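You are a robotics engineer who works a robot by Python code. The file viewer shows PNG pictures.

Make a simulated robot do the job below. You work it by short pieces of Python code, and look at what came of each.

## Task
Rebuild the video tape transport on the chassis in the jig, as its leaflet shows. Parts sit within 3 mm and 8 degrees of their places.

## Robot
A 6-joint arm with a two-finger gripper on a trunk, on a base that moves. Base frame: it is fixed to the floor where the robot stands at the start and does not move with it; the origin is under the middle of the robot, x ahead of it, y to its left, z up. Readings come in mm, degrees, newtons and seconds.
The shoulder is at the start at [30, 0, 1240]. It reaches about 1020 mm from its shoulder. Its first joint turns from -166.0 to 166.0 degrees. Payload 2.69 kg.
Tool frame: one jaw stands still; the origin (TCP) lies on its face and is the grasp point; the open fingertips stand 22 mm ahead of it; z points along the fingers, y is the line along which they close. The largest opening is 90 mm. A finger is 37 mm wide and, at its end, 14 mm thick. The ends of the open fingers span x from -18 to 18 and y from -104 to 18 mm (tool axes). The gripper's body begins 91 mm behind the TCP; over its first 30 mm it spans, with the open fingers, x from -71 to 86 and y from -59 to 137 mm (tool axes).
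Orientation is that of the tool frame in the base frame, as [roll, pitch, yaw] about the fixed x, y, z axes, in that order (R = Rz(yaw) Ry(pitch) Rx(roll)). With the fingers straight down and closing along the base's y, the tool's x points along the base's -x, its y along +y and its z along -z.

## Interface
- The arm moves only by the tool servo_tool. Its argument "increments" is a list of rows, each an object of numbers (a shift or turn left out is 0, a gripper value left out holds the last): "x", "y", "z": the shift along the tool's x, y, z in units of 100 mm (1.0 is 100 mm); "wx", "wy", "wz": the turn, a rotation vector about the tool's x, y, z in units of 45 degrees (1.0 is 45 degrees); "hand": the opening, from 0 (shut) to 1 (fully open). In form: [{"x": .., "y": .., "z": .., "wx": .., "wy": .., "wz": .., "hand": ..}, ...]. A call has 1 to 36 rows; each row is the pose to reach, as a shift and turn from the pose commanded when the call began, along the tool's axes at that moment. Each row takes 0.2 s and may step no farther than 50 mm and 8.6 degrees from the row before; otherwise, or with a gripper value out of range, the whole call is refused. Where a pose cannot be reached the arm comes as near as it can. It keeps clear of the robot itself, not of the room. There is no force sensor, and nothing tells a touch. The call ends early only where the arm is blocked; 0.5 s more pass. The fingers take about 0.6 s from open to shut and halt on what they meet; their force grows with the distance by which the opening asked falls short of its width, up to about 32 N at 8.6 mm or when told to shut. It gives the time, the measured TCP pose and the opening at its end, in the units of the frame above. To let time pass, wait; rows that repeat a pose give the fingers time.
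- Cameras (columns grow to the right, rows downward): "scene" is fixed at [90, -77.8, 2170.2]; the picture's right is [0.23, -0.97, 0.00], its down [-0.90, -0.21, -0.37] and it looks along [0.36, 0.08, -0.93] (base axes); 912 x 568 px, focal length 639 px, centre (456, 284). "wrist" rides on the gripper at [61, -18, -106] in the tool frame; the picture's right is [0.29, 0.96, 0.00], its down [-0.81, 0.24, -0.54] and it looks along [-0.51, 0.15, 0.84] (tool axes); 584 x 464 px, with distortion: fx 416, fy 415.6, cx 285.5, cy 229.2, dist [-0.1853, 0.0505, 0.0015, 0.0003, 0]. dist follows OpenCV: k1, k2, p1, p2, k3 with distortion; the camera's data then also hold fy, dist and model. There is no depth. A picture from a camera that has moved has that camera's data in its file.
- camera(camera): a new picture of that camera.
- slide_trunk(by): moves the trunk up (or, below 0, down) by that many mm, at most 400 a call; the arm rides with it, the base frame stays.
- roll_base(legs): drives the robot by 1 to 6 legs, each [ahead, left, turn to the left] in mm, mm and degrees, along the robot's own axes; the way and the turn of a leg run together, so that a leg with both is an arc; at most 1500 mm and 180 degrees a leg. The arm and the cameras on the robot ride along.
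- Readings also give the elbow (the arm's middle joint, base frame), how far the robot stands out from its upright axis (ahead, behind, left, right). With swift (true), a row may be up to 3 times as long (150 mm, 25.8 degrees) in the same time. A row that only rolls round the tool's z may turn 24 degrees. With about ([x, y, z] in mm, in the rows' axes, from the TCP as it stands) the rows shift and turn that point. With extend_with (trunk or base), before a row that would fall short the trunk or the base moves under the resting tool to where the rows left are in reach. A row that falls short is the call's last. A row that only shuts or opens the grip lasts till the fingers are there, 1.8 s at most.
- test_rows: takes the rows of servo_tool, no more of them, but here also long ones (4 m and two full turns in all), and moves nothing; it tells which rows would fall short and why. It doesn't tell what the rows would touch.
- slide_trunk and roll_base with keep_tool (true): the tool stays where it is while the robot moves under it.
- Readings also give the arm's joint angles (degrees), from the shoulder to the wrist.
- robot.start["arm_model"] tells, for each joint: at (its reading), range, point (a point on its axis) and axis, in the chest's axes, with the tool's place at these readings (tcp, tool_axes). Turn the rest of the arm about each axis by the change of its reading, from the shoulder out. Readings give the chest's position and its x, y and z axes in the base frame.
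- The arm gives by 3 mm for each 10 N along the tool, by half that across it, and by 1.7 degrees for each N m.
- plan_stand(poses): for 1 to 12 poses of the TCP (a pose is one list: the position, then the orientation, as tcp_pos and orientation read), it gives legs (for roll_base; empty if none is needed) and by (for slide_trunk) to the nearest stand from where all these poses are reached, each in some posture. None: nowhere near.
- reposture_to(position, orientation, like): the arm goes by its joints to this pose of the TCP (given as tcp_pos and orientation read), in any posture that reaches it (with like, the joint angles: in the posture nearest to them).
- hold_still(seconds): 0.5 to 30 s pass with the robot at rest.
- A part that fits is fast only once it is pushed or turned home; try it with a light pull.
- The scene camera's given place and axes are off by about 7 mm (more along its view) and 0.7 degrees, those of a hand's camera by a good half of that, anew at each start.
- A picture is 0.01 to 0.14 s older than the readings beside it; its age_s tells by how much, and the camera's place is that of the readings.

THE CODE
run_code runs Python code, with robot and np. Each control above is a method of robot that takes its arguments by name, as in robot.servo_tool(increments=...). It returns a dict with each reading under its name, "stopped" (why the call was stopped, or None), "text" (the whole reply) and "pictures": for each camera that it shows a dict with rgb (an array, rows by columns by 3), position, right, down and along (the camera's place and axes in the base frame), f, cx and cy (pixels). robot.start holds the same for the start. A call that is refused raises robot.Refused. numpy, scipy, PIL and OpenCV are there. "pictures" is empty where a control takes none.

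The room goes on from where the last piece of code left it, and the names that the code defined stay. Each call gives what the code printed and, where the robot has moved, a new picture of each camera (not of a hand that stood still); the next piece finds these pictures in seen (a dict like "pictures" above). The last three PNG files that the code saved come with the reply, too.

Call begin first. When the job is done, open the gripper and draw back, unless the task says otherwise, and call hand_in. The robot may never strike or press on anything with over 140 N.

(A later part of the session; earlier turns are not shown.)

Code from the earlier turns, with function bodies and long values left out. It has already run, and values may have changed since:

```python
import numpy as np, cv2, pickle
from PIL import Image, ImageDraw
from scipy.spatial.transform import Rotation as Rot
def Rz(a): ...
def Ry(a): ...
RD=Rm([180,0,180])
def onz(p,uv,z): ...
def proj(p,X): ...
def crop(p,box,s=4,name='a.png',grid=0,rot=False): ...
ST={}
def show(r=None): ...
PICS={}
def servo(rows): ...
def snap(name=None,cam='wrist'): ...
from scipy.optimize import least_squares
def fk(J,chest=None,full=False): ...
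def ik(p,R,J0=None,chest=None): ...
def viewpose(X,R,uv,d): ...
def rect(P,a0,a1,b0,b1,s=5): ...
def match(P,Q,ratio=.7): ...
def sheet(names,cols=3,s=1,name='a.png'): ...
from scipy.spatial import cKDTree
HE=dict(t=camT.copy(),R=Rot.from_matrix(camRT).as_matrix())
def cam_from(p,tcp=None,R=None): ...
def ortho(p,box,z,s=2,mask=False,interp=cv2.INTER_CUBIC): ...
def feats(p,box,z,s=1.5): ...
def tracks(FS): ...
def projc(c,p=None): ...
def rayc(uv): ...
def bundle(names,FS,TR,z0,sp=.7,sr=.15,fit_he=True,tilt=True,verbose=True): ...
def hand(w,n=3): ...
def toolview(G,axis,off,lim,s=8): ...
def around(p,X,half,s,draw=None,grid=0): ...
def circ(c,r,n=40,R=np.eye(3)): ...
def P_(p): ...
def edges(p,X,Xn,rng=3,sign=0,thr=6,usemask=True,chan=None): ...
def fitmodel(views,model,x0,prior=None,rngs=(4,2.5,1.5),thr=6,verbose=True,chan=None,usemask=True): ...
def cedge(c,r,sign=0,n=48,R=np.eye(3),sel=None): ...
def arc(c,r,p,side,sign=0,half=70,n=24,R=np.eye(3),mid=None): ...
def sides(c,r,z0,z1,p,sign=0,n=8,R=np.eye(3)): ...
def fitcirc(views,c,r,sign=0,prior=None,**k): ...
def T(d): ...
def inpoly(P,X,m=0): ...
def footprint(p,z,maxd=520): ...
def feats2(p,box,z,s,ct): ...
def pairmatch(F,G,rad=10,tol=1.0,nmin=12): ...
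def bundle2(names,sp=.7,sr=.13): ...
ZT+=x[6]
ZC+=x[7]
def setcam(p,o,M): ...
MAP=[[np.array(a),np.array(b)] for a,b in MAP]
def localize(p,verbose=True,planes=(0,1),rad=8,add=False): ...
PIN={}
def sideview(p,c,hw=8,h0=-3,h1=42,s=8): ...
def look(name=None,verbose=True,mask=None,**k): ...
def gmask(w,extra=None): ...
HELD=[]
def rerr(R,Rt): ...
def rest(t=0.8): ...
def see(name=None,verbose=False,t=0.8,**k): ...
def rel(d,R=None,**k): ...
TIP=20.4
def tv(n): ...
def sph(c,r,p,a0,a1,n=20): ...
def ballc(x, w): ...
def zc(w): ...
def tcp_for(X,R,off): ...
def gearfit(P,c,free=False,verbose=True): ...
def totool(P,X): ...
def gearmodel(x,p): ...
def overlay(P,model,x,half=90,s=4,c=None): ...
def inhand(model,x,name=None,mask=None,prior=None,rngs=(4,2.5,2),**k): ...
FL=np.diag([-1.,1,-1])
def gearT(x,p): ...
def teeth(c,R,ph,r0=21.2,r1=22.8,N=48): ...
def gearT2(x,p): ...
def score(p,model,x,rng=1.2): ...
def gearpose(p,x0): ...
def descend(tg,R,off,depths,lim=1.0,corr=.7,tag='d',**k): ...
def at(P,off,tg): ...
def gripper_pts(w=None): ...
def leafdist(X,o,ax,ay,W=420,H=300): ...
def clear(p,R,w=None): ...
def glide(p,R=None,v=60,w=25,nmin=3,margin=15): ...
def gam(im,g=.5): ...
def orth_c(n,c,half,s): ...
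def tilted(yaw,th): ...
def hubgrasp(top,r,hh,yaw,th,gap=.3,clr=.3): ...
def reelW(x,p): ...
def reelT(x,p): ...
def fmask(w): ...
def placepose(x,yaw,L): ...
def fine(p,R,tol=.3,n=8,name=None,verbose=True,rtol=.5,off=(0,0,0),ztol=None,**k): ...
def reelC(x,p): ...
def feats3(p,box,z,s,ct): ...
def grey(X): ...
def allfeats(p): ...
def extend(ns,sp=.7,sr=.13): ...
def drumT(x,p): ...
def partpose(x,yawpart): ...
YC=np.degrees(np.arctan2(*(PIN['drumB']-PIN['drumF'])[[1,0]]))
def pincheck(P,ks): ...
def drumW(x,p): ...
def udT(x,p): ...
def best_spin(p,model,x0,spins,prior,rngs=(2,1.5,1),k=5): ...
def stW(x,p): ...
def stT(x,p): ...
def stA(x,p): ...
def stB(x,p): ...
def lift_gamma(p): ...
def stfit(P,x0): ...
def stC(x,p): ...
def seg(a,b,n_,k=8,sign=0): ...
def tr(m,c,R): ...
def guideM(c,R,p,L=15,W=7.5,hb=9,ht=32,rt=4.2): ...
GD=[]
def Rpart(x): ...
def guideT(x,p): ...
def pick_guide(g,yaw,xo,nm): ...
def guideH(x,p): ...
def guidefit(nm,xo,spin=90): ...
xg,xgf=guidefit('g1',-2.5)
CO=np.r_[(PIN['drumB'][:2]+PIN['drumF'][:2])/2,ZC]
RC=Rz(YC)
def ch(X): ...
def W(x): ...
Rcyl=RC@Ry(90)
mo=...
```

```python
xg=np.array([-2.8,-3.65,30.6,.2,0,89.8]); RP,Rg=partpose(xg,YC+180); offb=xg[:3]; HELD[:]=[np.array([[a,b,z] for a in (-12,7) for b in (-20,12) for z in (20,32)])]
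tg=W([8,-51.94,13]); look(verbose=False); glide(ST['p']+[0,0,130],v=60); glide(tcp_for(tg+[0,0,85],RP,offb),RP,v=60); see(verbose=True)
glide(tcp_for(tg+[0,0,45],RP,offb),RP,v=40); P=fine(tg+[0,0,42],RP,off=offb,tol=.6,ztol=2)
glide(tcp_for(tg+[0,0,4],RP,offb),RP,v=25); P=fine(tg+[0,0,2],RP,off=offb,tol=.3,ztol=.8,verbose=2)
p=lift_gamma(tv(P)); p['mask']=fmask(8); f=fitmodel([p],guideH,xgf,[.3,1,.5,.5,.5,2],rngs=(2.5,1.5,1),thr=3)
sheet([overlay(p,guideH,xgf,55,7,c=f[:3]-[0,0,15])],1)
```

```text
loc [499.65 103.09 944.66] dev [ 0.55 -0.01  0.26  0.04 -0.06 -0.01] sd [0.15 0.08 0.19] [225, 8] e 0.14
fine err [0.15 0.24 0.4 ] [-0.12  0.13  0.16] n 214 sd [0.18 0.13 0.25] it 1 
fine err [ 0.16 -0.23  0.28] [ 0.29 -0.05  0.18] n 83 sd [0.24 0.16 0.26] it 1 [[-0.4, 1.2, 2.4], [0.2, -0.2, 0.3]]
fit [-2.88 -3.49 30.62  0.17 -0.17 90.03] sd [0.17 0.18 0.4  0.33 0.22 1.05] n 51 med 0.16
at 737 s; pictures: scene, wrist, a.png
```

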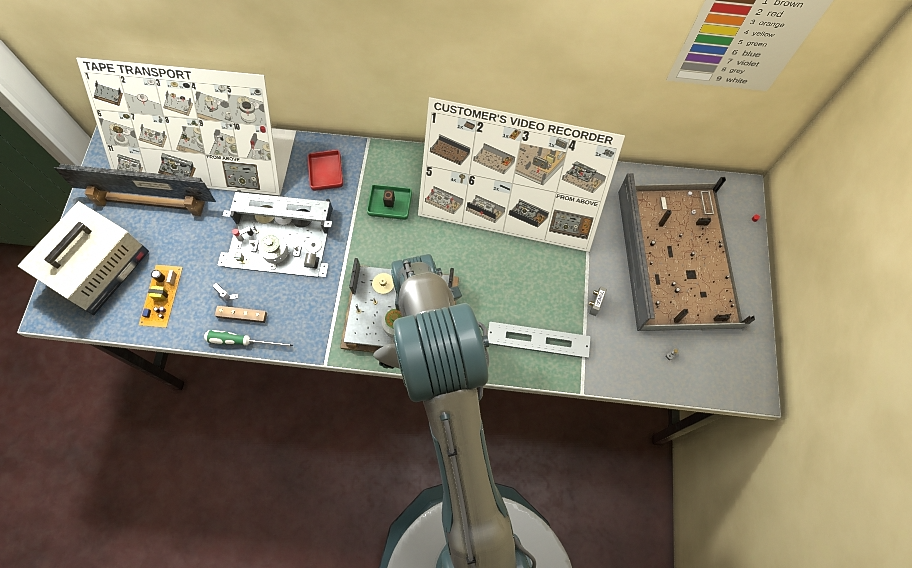

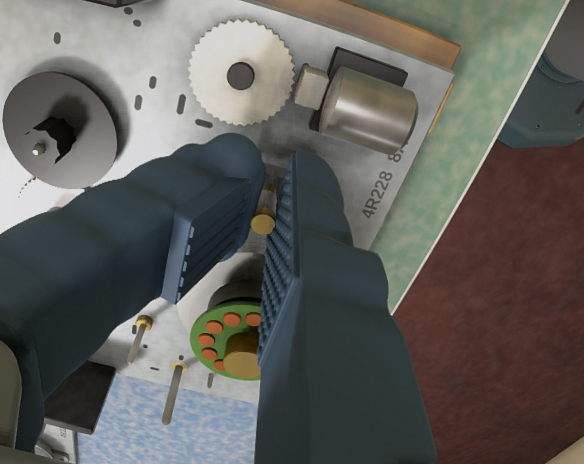

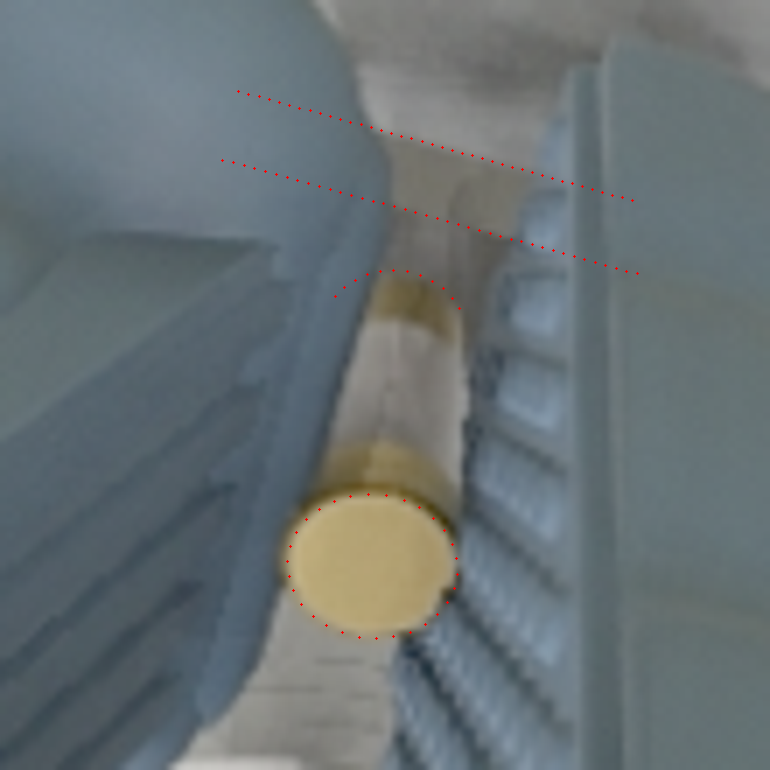

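```python
loc2=r'''
def localize(p,verbose=True,planes=(0,1),rad=8,add=False):
    q=cam_from(p); F=allfeats(q); X=[];uv=[];cnt=[]
    for L in planes:
        m=pairmatch(F[L],(MAP[L][0],None,MAP[L][1]),rad=rad,nmin=8); cnt.append(len(m))
        for i,j in m: X.append(MAP[L][0][j]); uv.append(F[L][1][i])
    def cam(x):
        R=Rot.from_rotvec(np.radians(x[3:])).as_matrix()@p['R']; return p['tcp']+x[:3]+R@HE['t'],R@HE['R']
    def solve(X,uv,x,s0):
        X=np.array(X).reshape(-1,3); uv=np.array(uv).reshape(-1,2); w=np.ones(len(X)); e=np.zeros(1); sd=np.ones(6)
        def er(x):
            o,M=cam(x); return projc((X-o)@M)-uv
        if len(X):
            for it in range(5):
                s=least_squares(lambda x:np.r_[(er(x)*w[:,None]).ravel()/.3,x[:3]/.8,x[3:]/.15],x,method='lm'); x=s.x
                e=np.linalg.norm(er(x),axis=1); w=1/(1+(e/max(.45,s0-it*.6))**2)
            sd=np.sqrt(np.diag(np.linalg.inv(s.jac.T@s.jac)))
        return x,e,sd
    x,e,sd=solve(X,uv,np.zeros(6),2); setcam(p,*cam(x)); n1=len(X); X=[];uv=[];c2=[]
    for L in planes:
        k=0
        if len(F[L][0]):
            Xn=np.atleast_2d(onz(p,F[L][1],(ZT,ZC)[L]))
            for i,js in enumerate(cKDTree(MAP[L][0][:,:2]).query_ball_point(Xn[:,:2],.9 if n1>12 else 2)):
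                if js:
                    s_=MAP[L][1][js]@F[L][2][i]
                    if s_.max()>.8: X.append(MAP[L][0][js[s_.argmax()]]); uv.append(F[L][1][i]); k+=1
        c2.append(k)
    if len(X)>=max(6,n1*.7): x,e,sd=solve(X,uv,x,1); setcam(p,*cam(x))
    p['dev']=x; p['sd']=sd; p['nloc']=c2
    if verbose: print('loc',p['tv'],'dev',x,'sd',sd[:3],cnt,c2,'e %.2f'%np.median(e))
    if add and len(F[0][0]):
        Xn=onz(p,F[0][1],ZT); d=cKDTree(MAP[0][0][:,:2]).query(Xn[:,:2])[0]; k=d>2.5
        MAP[0][0]=np.r_[MAP[0][0],Xn[k]]; MAP[0][1]=np.r_[MAP[0][1],F[0][2][k]]
    return p
'''
exec(loc2); print(P['tv']); localize(dict(P))
P=fine(tg+[0,0,2],RP,off=offb,tol=.3,ztol=.8,verbose=2)
out=descend(tg,RP,offb,[0,-1.5,-3,-6,-9,-10.5],lim=1.3,corr=.5)
sheet([overlay(lift_gamma(tv(q)),guideH,xgf,50,3,c=xg[:3]-[0,0,15]) for q in out],6)
```

```text
[500.21 101.95 863.54]
loc [500.17 101.91 863.47] dev [-0.33  0.51 -1.33  0.    0.01 -0.01] sd [0.18 0.12 0.2 ] [83, 0] [99, 4] e 0.12
fine err [ 0.07  0.16 -0.37] [ 0.35 -0.02  0.16] n [98, 8] sd [0.11 0.08 0.14] it 1 [[0.2, -0.4, 0.4], [0.1, 0.2, -0.4]]
cmd 0.0 at [-0.21 -0.59 -0.23] rot [ 0.36 -0.03  0.18] w 7.7 n [98, 7]
cmd -1.5 at [-0.03 -0.05 -1.39] rot [ 0.37 -0.09  0.18] w 7.7 n [96, 9]
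cmd -3.0 at [ 0.03 -0.25 -2.92] rot [ 0.35 -0.04  0.17] w 7.7 n [88, 7]
cmd -6.0 at [ 0.13  0.02 -5.55] rot [ 0.36 -0.05  0.17] w 7.7 n [81, 8]
cmd -9.0 at [ 0.37 -0.07 -9.3 ] rot [ 0.39 -0.04  0.16] w 7.7 n [70, 11]
cmd -10.5 at [  0.49   0.18 -10.69] rot [ 0.35 -0.03  0.18] w 7.7 n [73, 5]
at 749 s; pictures: scene, wrist, a.png
```

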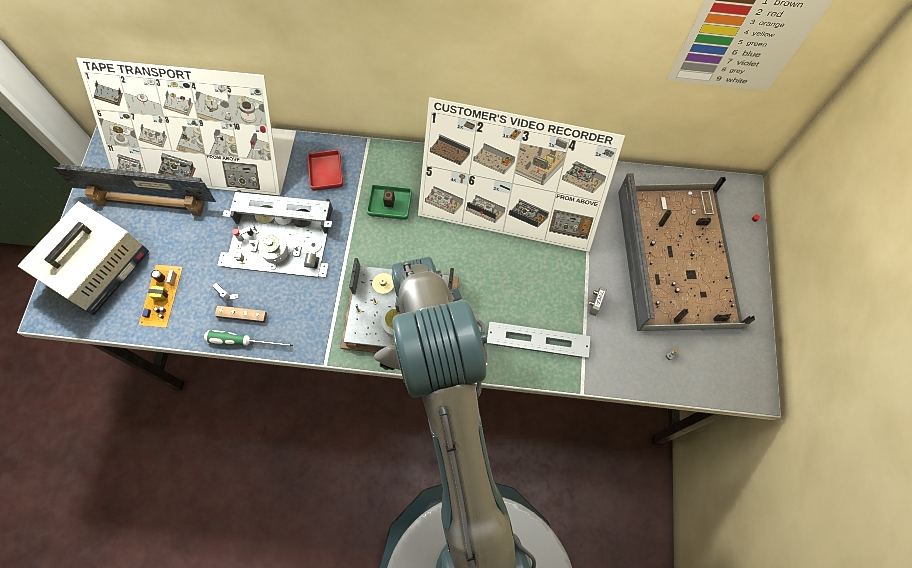

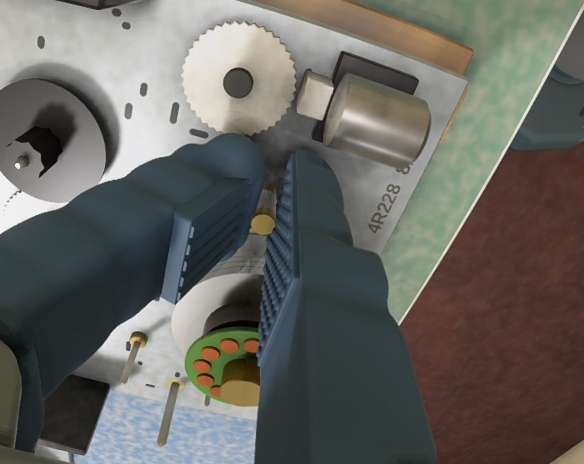

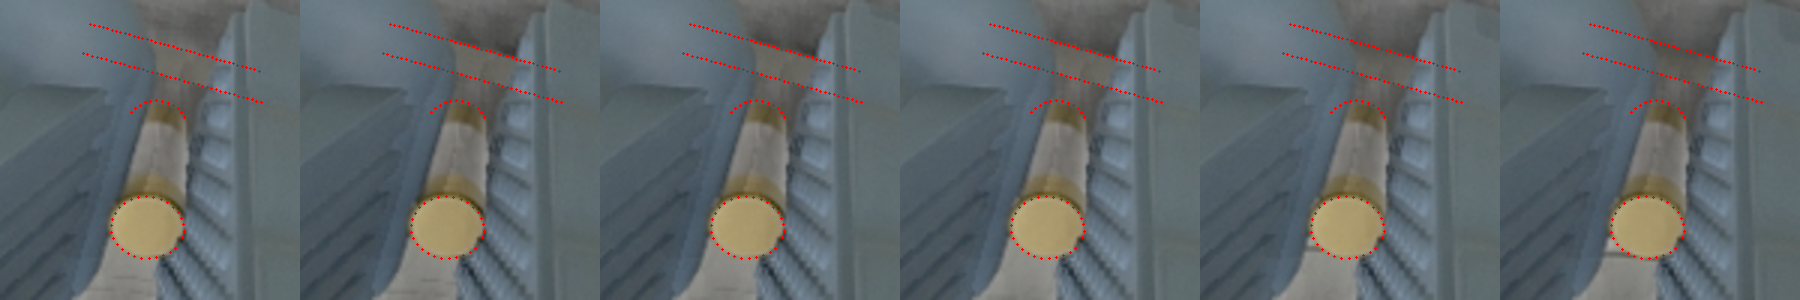

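```python
glide(ST['p']+[0,0,-1.5],v=8); P=see(); print(at(P,offb,tg))
hand(13,3); HELD[:]=[]; P=see('g1r'); glide(ST['p']+ST['R']@[0,1.5,-3],v=10); glide(ST['p']+[0,0,75],v=40); hand(60); P=see('g1s',True)
def guideC(x,p): 
    R=Rot.from_rotvec(np.radians([x[3],x[4],0])).as_matrix()@Rz(x[5]); c=np.array(x[:3]); return guideM(c,R,p,14,7.03,9,32,3.7)[2:]
R=Rz(30)@RD; q=viewpose(W([8,-52,15]),R,(200,130),235); print(q); glide(q,R,v=80); see('g1t',True)
f=fitmodel(['g1s','g1t'],guideC,list(W([8,-52,0]))+[0,0,YC],[2,2,3,1,1,3],rngs=(3,2,1.5)); print(ch(f[:3]))
sheet([overlay(PICS[n],guideC,f,55,7,c=f[:3]+[0,0,15]) for n in ('g1s','g1t')],2)
```

```text
[  0.32   0.58 -11.71]
loc [498.79 102.41 926.83] dev [-0.71 -0.49 -1.27  0.12  0.01 -0.09] sd [0.08 0.06 0.13] [306, 28] [344, 33] e 0.14
[466.54 131.1  936.96]
loc [466.06 130.33 937.28] dev [-0.14 -0.67 -0.12  0.12 -0.08 -0.09] sd [0.05 0.04 0.05] [636, 15] [698, 20] e 0.15
fit [503.7  105.81 817.92  -0.55  -0.07   7.18] sd [0.1  0.08 0.2  0.25 0.25 0.37] n 112 med 0.2
[  8.5  -51.77   0.25]
at 761 s; pictures: scene, wrist, a.png
```

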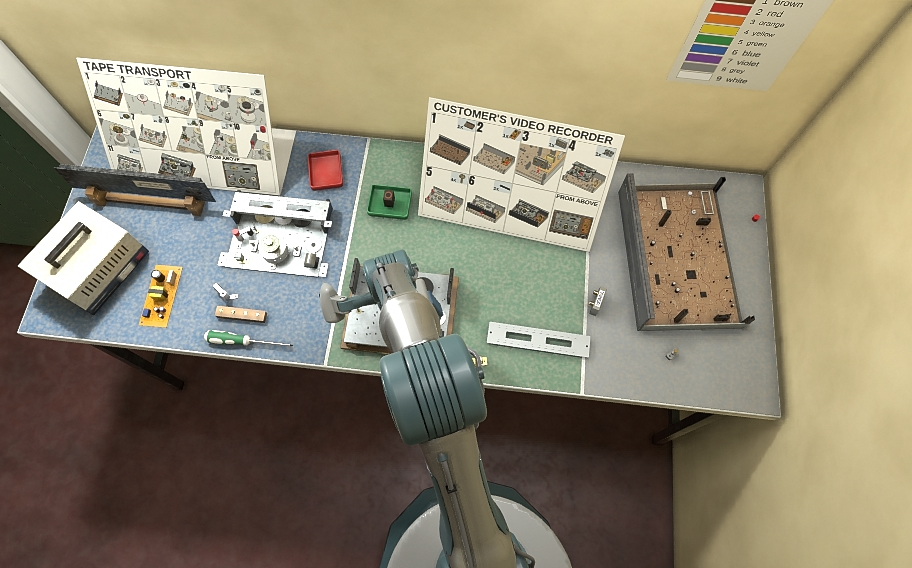

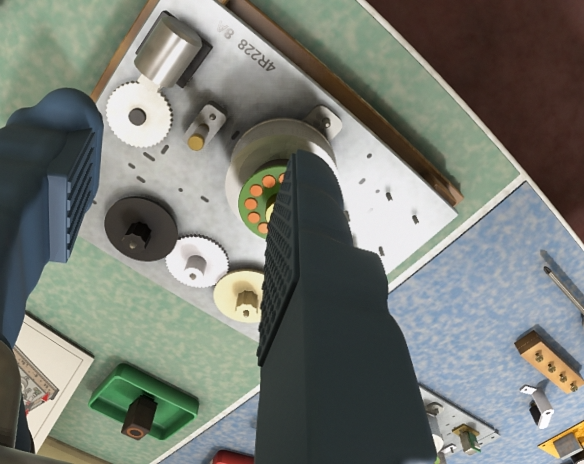

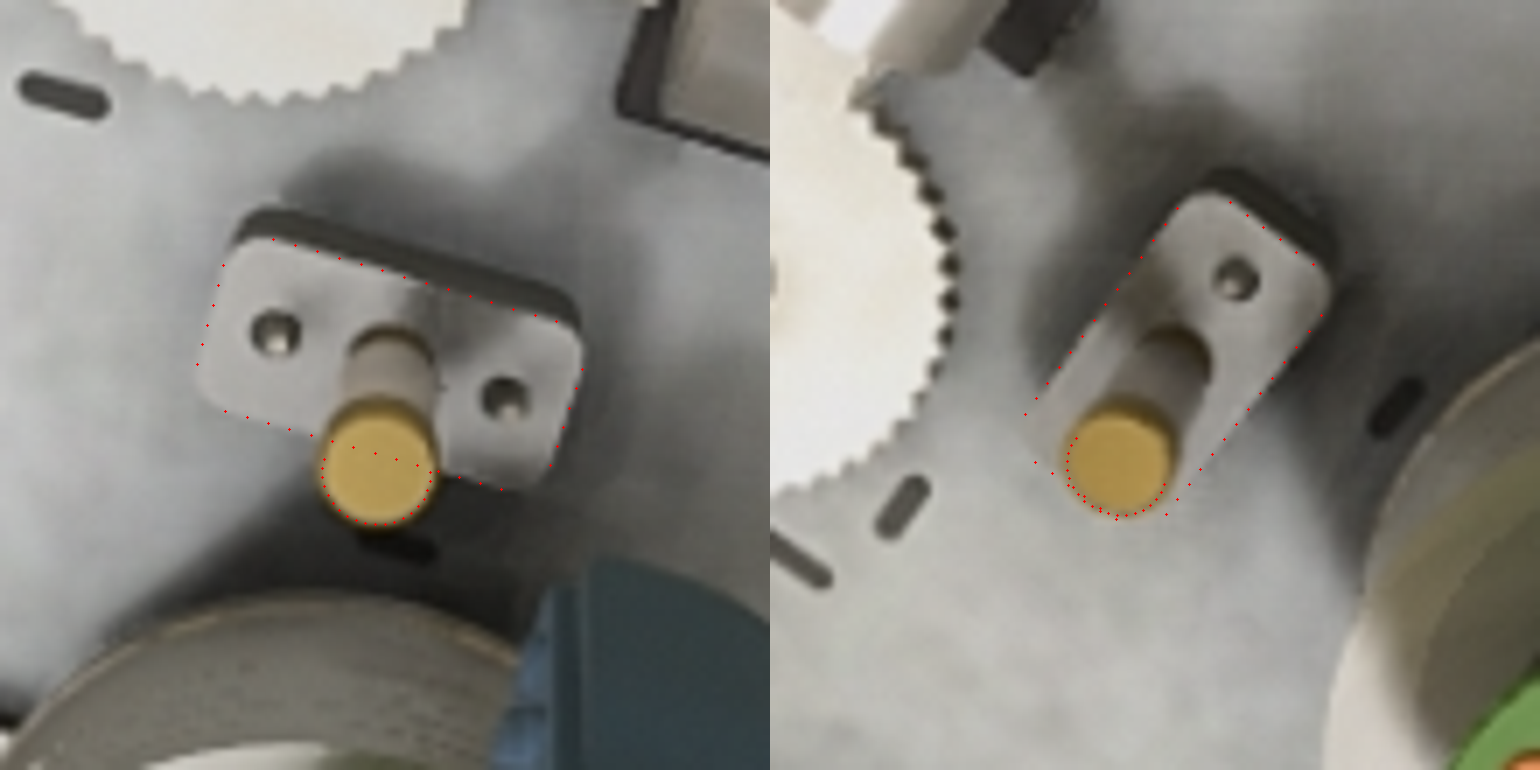

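```python
glide([500,-150,960],Rz(-40)@RD,v=120); glide([560,-420,950],Rz(GD[1][2]-270)@RD,v=120)
x1,p2=pick_guide(GD[1],GD[1][2]-270,-7,'g2')
xg,xgf=guidefit('g2',-7,270)
```

```text
fine err [ 0.19 -0.26  0.17] [-0.17 -0.07 -0.23] n [112, 0] sd [0.06 0.05 0.09] it 1 
fit [ 575.92 -451.94  140.27] sd [0.08 0.07 0.66] n 45 med 0.23
fine err [ 0.17 -0.33 -0.26] [-0.11 -0.02  0.27] n [81, 0] sd [0.07 0.05 0.12] it 2 
fit [ -6.7   -4.72  31.03   0.53  -0.37 269.24] sd [0.36 0.11 0.61 0.34 0.38 0.85] n 60 med 0.25
map [ -6.78  -4.62  31.14   0.     0.   270.  ]
7.6 [ 0.17 -0.62  0.  ]
fit [ -6.72  -4.26  31.19  -0.35  -0.11 269.75] sd [0.13 0.16 0.27 0.31 0.23 0.48] n 65 med 0.14
fit [ -6.87  -3.3   30.88  -0.01  -0.01 270.16] sd [0.18 0.23 0.39 0.41 0.3  1.39] n 43 med 0.21
t1 [ -6.78  -4.62  31.14   0.     0.   270.  ] t3 [ -6.59  -3.7   31.23   0.     0.   270.  ] corrected [ -6.93  -3.66  30.83   0.34   0.1  270.41]
at 788 s; pictures: scene, wrist, a.png
```

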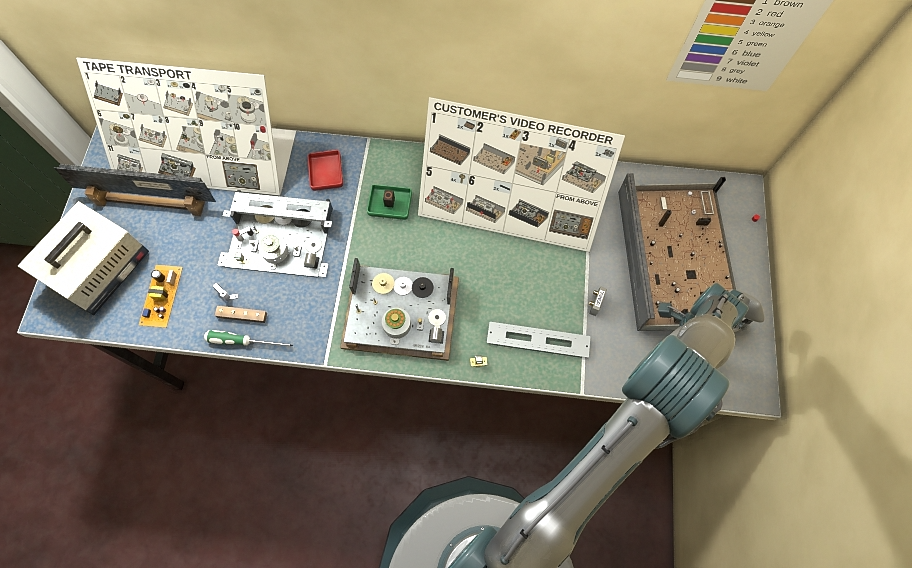

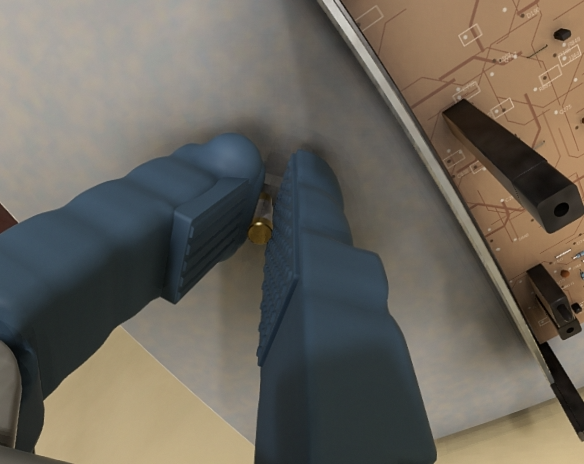

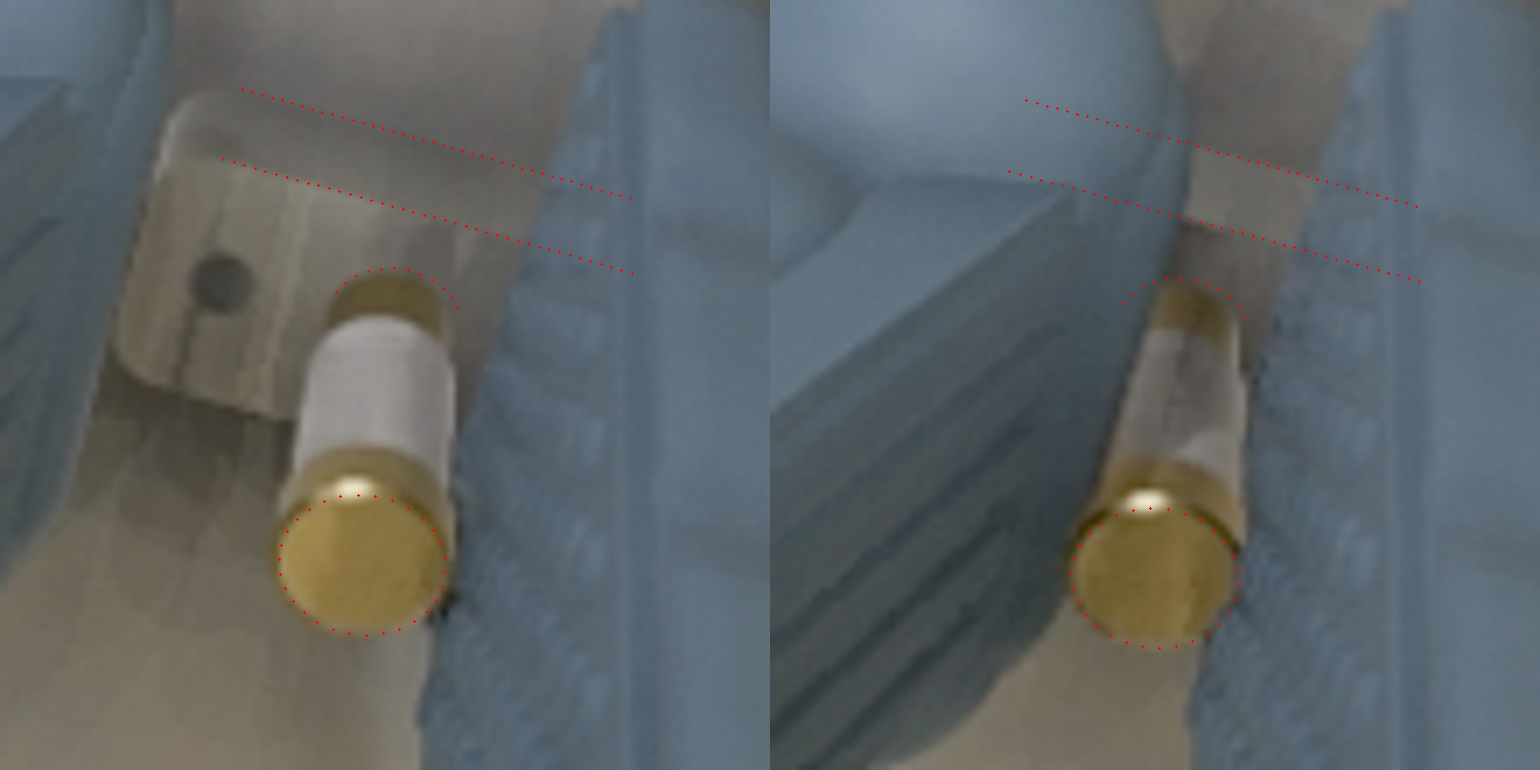

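```python
xg=np.array([-6.9,-3.6,30.85,.2,0,270.2]); RP,Rg=partpose(xg,YC+180); offb=xg[:3]; HELD[:]=[np.array([[a,b,z] for a in (-16,3) for b in (-20,12) for z in (20,32)])]
tg=W([8,51.95,13]); look(verbose=False); glide(ST['p']+[-15,0,130],v=60); glide(tcp_for(tg+[0,0,95],RP,offb),RP,v=100); see(verbose=True)
glide(tcp_for(tg+[0,0,45],RP,offb),RP,v=40); P=fine(tg+[0,0,42],RP,off=offb,tol=.6,ztol=2)
glide(tcp_for(tg+[0,0,4],RP,offb),RP,v=25); P=fine(tg+[0,0,2],RP,off=offb,tol=.3,ztol=.8,verbose=2)
p=lift_gamma(tv(P)); p['mask']=fmask(8); f=fitmodel([p],guideH,xgf,[.3,1,.5,.5,.5,2],rngs=(2.5,1.5,1),thr=3)
assert np.abs(f[:3]-xgf[:3]).max()<.6
out=descend(tg,RP,offb,[0,-1.5,-3,-6,-9,-11,-12],lim=1.3,corr=.5)
sheet([overlay(lift_gamma(tv(q)),guideH,xgf,50,2.6,c=xg[:3]-[0,0,15]) for q in out],7)
```

```text
loc [494.25 216.71 954.36] dev [ 0.15  0.61 -0.04 -0.02 -0.03 -0.16] sd [0.11 0.1  0.16] [285, 0] [328, 5] e 0.17
fine err [ 0.59 -0.18  0.06] [ 0.09 -0.02 -0.17] n [272, 5] sd [0.1  0.08 0.16] it 1 
fine err [-0.18 -0.01 -0.09] [0.02 0.07 0.31] n [190, 9] sd [0.1  0.07 0.18] it 1 [[-0.4, -0.4, 2.1], [-0.2, -0.0, -0.1]]
fit [ -6.9   -3.53  30.87   0.23  -0.05 270.34] sd [0.18 0.23 0.39 0.4  0.27 1.35] n 38 med 0.17
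cmd 0.0 at [-0.08  0.56  0.02] rot [0.   0.07 0.31] w 7.6 n [196, 4]
cmd -1.5 at [ 0.11  0.13 -1.83] rot [0.01 0.06 0.31] w 7.6 n [192, 5]
cmd -3.0 at [ 0.27 -0.22 -2.64] rot [0.01 0.08 0.3 ] w 7.6 n [183, 8]
cmd -6.0 at [ 0.12  0.25 -5.47] rot [0.05 0.09 0.32] w 7.6 n [178, 7]
cmd -9.0 at [ 0.25 -0.33 -8.35] rot [0.02 0.11 0.3 ] w 7.6 n [172, 8]
cmd -11.0 at [ 0.14  0.37 -9.96] rot [0.02 0.09 0.3 ] w 7.6 n [162, 7]
cmd -12.0 at [  0.09   0.26 -11.63] rot [0.03 0.11 0.31] w 7.6 n [158, 6]
at 818 s; pictures: scene, wrist, a.png
```

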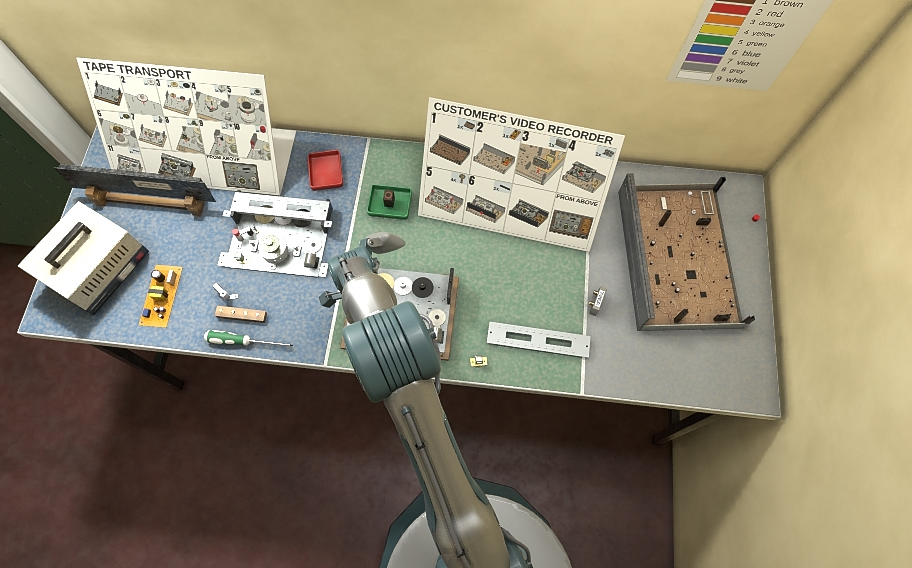

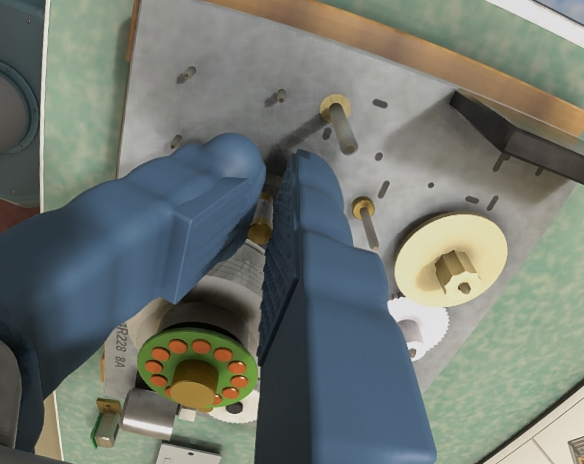

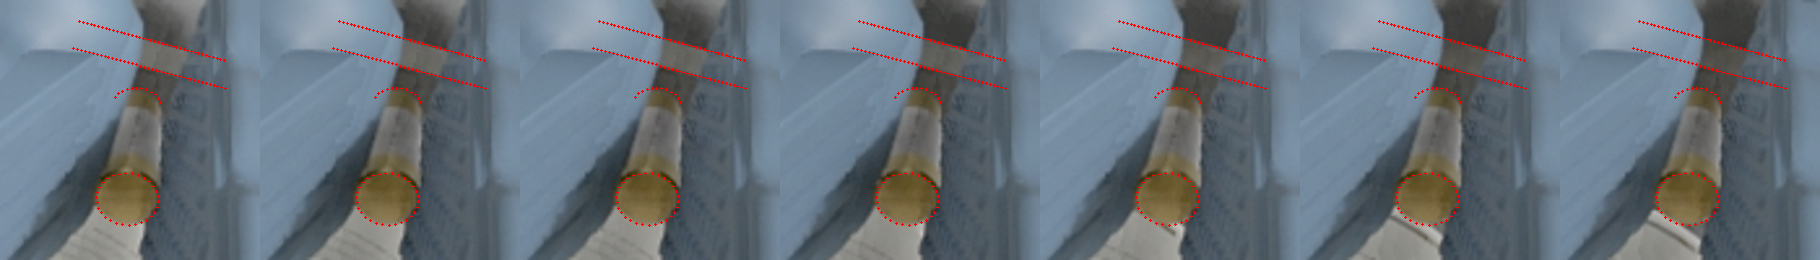

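```python
hand(13,3); HELD[:]=[]
glide(ST['p']+ST['R']@np.array([0,1.5,-3]),v=10)
glide(ST['p']+np.array([0,0,75]),v=40)
P=see('gl_done')
print(ST['p'],ST['w'])
```

```text
[495.07 216.13 927.69] 12.4
at 822 s; pictures: scene, wrist
```

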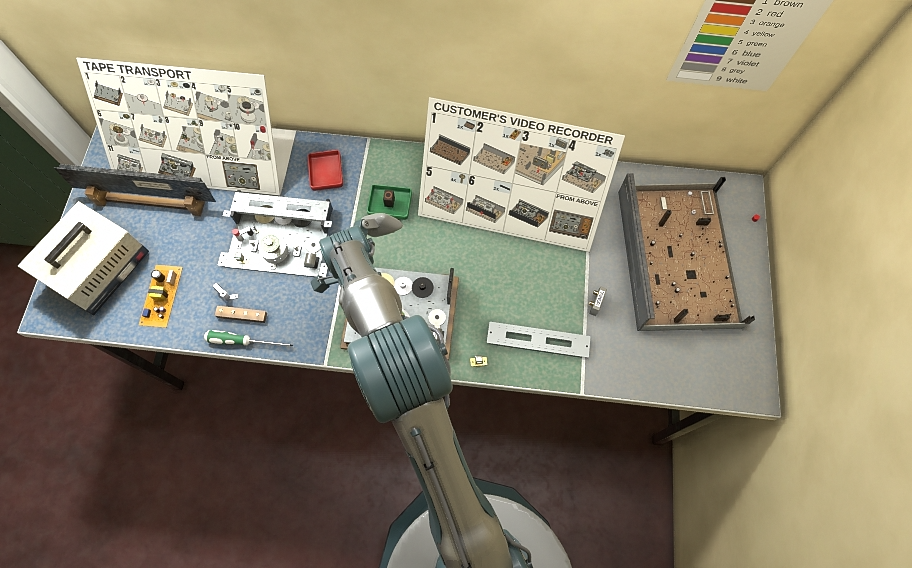

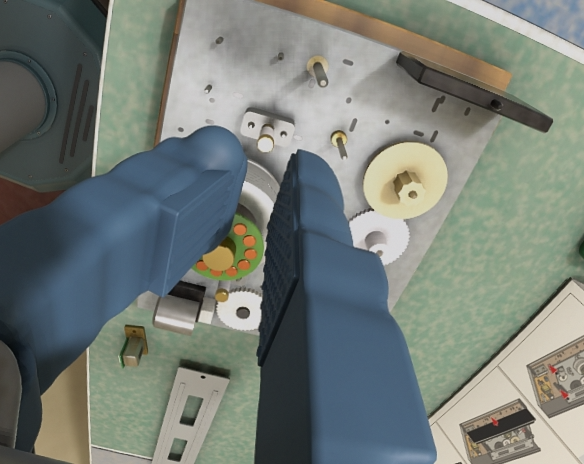

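```python
import inspect
P=PICS['gl_done']
x0=np.r_[W([8,51.95,0]),0,0,YC]
try:
    r=fitmodel([P],guideC,x0,prior=[1,1,2,.01,.01,3],rngs=(3,2,1.5)); print(r)
except Exception as e: print('err',e)
xx=r[0] if isinstance(r,tuple) else r
print(ch(xx[:3]))
Image.fromarray(overlay(P,guideC,xx,50,6,c=xx[:3]+[0,0,15])).save('a.png')
sheet(['L0','L1','L2','L3','L4','L5'],3,1,'b.png')
sheet(['a0','a1','a2','a3','a4','a5'],3,1,'c.png')
```

```text
fit [490.6  208.54 817.99   0.     0.     7.24] sd [0.18 0.39 1.24 0.01 0.01 0.55] n 30 med 0.13
[490.6  208.54 817.99   0.     0.     7.24]
[ 8.05 51.79  0.32]
at 822 s; pictures: a.png, b.png, c.png
```

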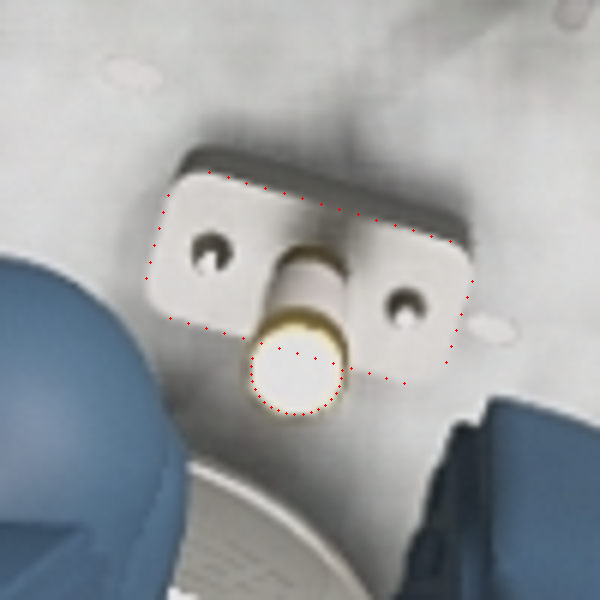

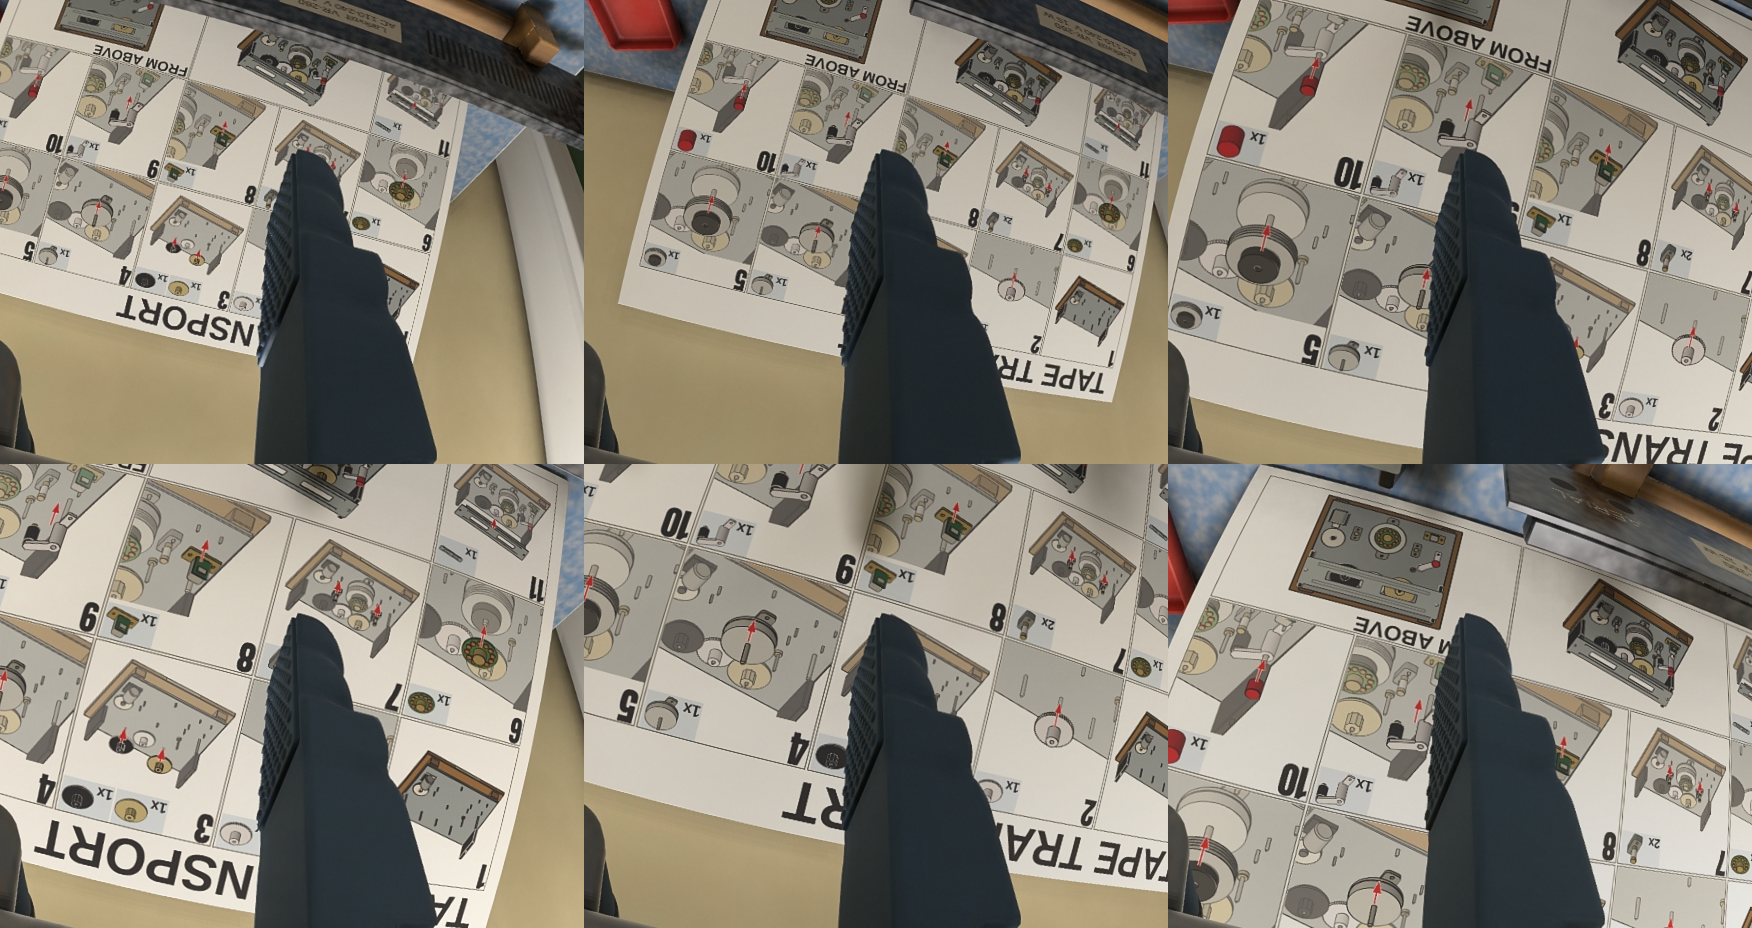

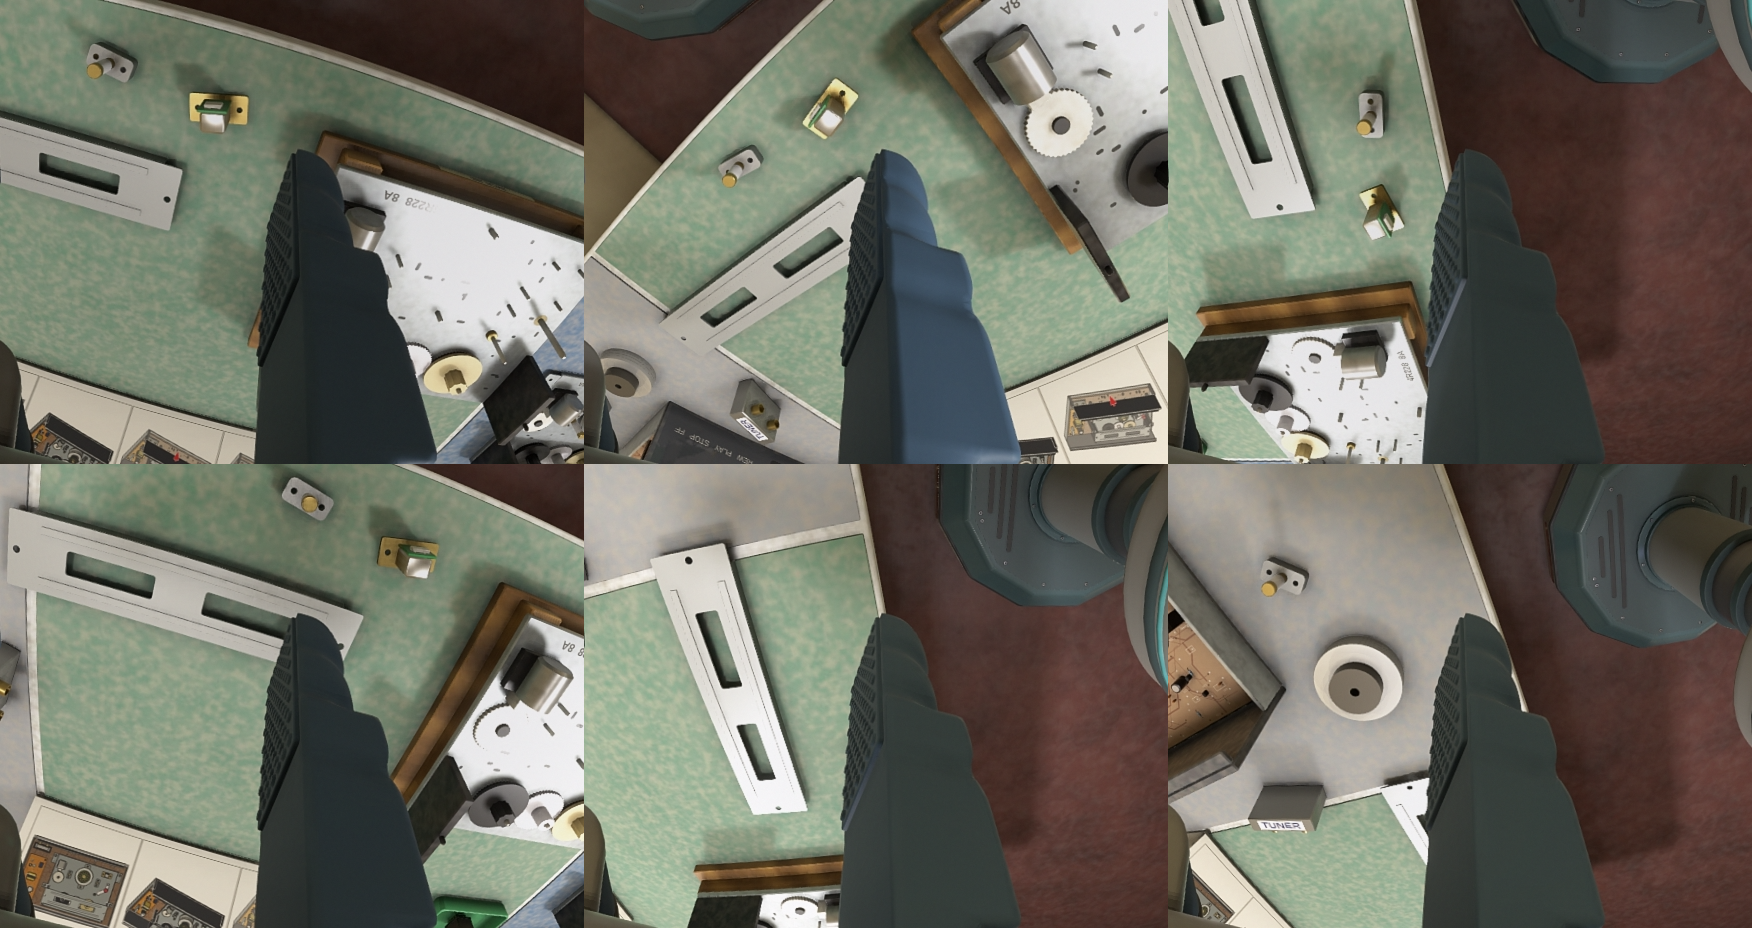

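```python
Hc=np.array([455,-44,ZT+10])
sheet([around(n,Hc,45,6) for n in ['a0','a1','a2','a3']],4,1,'a.png')
I1=crop(PICS['L3'],(95,10,305,200),4,None,0,True); I2=crop(PICS['L4'],(250,0,460,190),4,None,0,True)
sheet([np.array(I1),np.array(I2)],2,1,'b.png')
print(ST['p'],Rot.from_matrix(ST['R']).as_euler('xyz',degrees=True), ST['r'].keys())
```

```text
[495.07 216.13 927.69] [179.96   0.01  97.14] dict_keys(['stopped', 'text', 't', 'tcp_pos', 'orientation', 'gripper_width', 'joint angles', 'elbow', 'trunk travel left (down, up)', 'robot x, y, heading', 'stands out', 'chest position', 'chest axes', 'pictures'])
at 822 s; pictures: b.png
```

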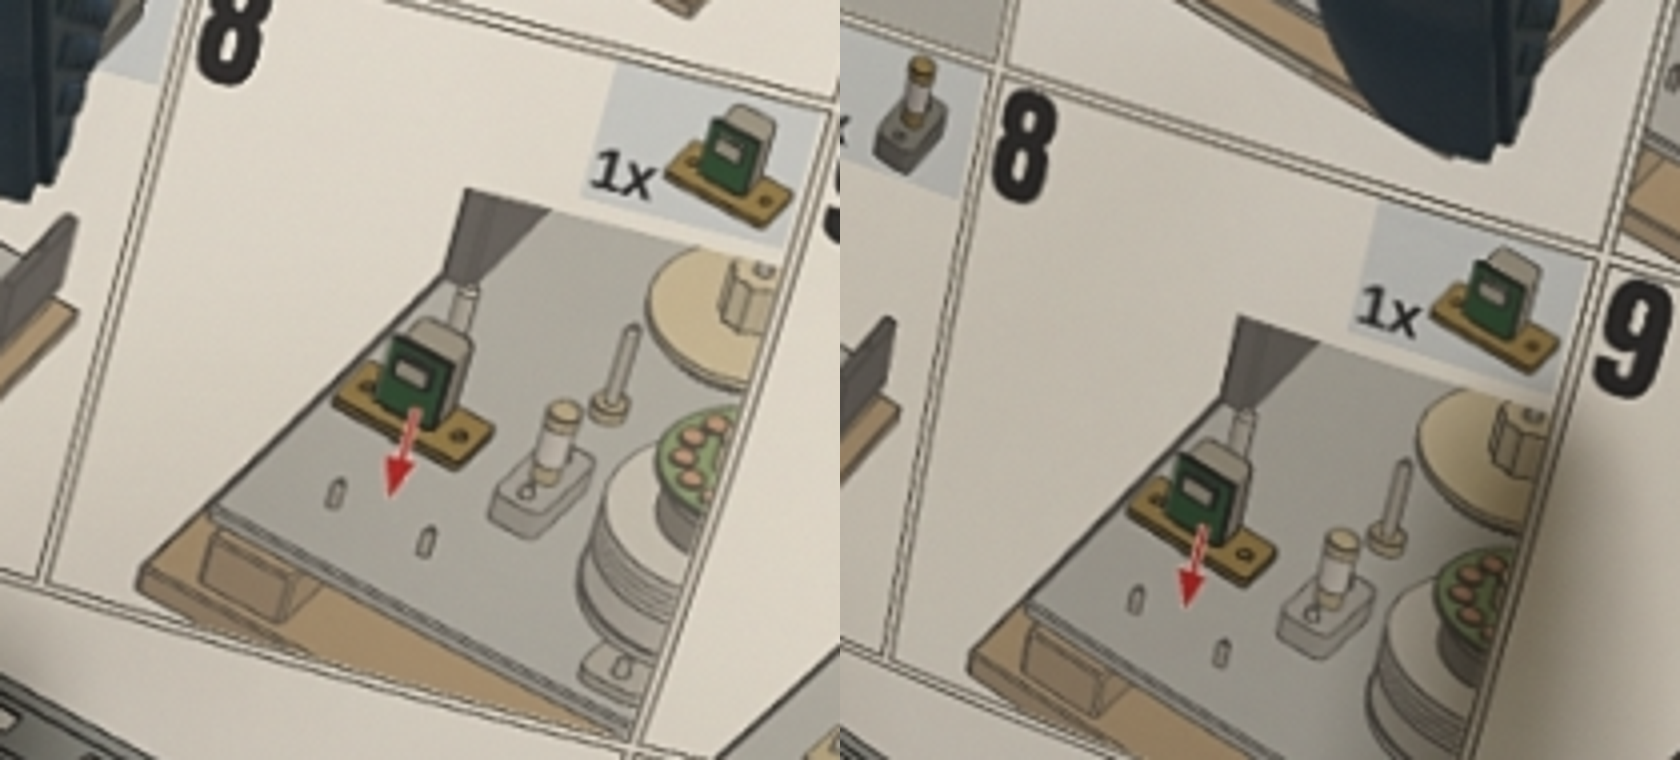

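```python
sheet([around(n,Hc,45,5) for n in ['a0','a1','a2','a3']],4,1,'h.png')
print(ST['r']['text'])
for n in ['a0','a1','a2','a3']: print(n,PICS[n]['position'], PICS[n].get('tv'))
```

```text
t: 822.4
tcp_pos: [494.2, 216.8, 927.6]
orientation: [179.9, -0.1, 97.1]
gripper_width: 12.4
joint angles: [-38.3, 38.1, 0.0, 97.2, -0.1, 44.5, 120.8]
elbow: [263.9, 35.7, 1407.6]
trunk travel left (down, up): [-181.0, 359.0]
robot x, y, heading: [13.0, -138.5, -0.6]
stands out: [635.0, 270.0, 442.0, 270.0]
chest position: [13.4, -135.9, 1111.5]
chest axes: [[1.0, -0.0076, -0.0028], [0.0076, 1.0, -0.0019], [0.0028, 0.0019, 1.0]]
a0 [ 375.58  -26.3  1037.53] [439.74  -2.69 924.34]
a1 [ 414.33   24.92 1038.13] [468.45 -15.69 924.52]
a2 [ 399.03 -178.67 1036.54] [ 407.11 -110.8   923.33]
a3 [ 434.26 -128.08 1038.28] [ 498.04 -104.11  924.94]
at 822 s; pictures: h.png
```

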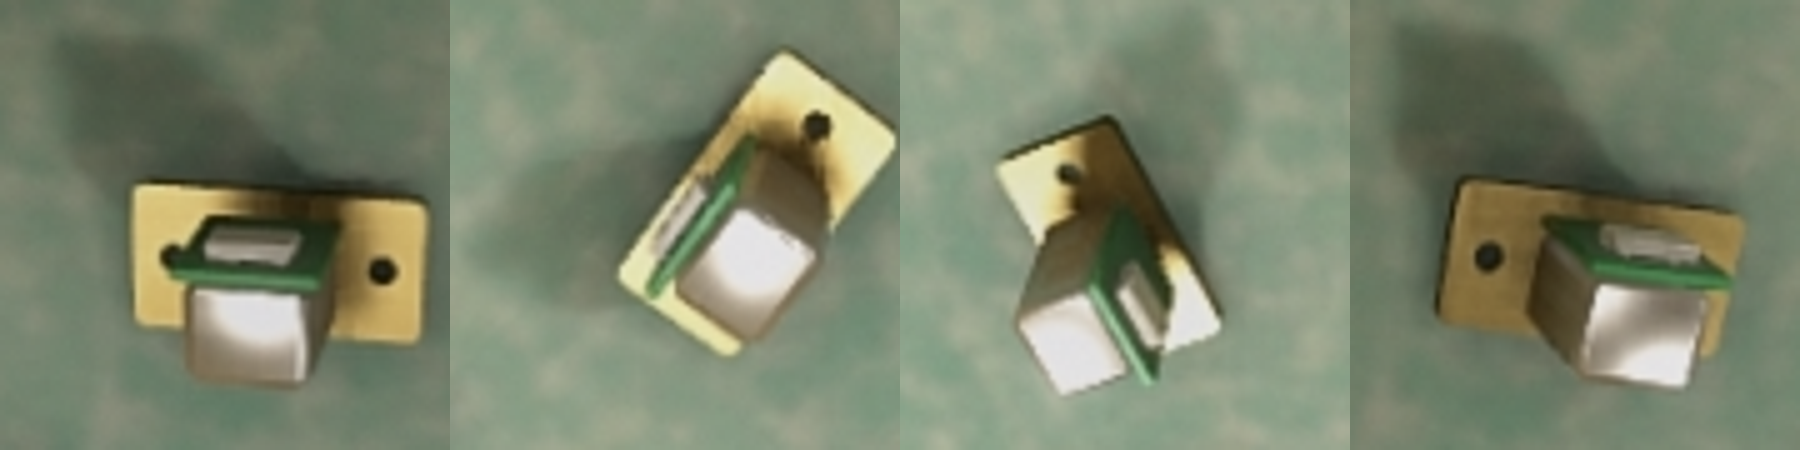

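```python
def uvs(n,X,half,s,pt,col=0,row=0):
    u,v=np.round(proj(PICS[n],X)).astype(int); return (u-half+(pt[0]-col*2*half*s+.5)/s-.5, v-half+(pt[1]-row*2*half*s+.5)/s-.5)
N=['a0','a1','a2','a3']
def TT(d): return T({N[k]:uvs(N[k],Hc,45,5,p,k) for k,p in d.items()})
hl=TT({0:(382,271),1:(817,126)})
hr=TT({2:(1069,174),3:(1489,256)})
print(np.linalg.norm(hl-hr))
c1=TT({0:(305,382),1:(818,256),2:(1062,396),3:(1686,389)})
c2=TT({0:(189,378),1:(752,342),2:(1019,322),3:(1578,375)})
g1=TT({0:(321,286),1:(737,182),2:(1155,379),3:(1730,283)})
g2=TT({0:(170,272),1:(651,294),2:(1092,288),3:(1592,268)})
k1=TT({0:(430,200),1:(783,47),2:(1223,326),3:(1747,215)})
k2=TT({0:(132,184),2:(1112,115),3:(1460,178)})
k3=TT({0:(137,326),1:(735,358),2:(995,161),3:(1440,323)})
```

```text
[455.5  -24.76 786.07] maxerr 0.1
[463.57 -49.14 786.33] maxerr 0.0
25.682050479067165
[463.84 -28.39 810.04] maxerr 0.5
[467.87 -40.69 810.67] maxerr 0.8
[451.39 -30.75 810.93] maxerr 1.0
[456.5  -46.38 812.48] maxerr 0.5
[445.23 -22.65 785.39] maxerr 0.4
[456.86 -57.05 785.51] maxerr 0.5
[474.03 -50.8  785.56] maxerr 1.1
at 822 s; pictures: none, as the robot has not moved
```

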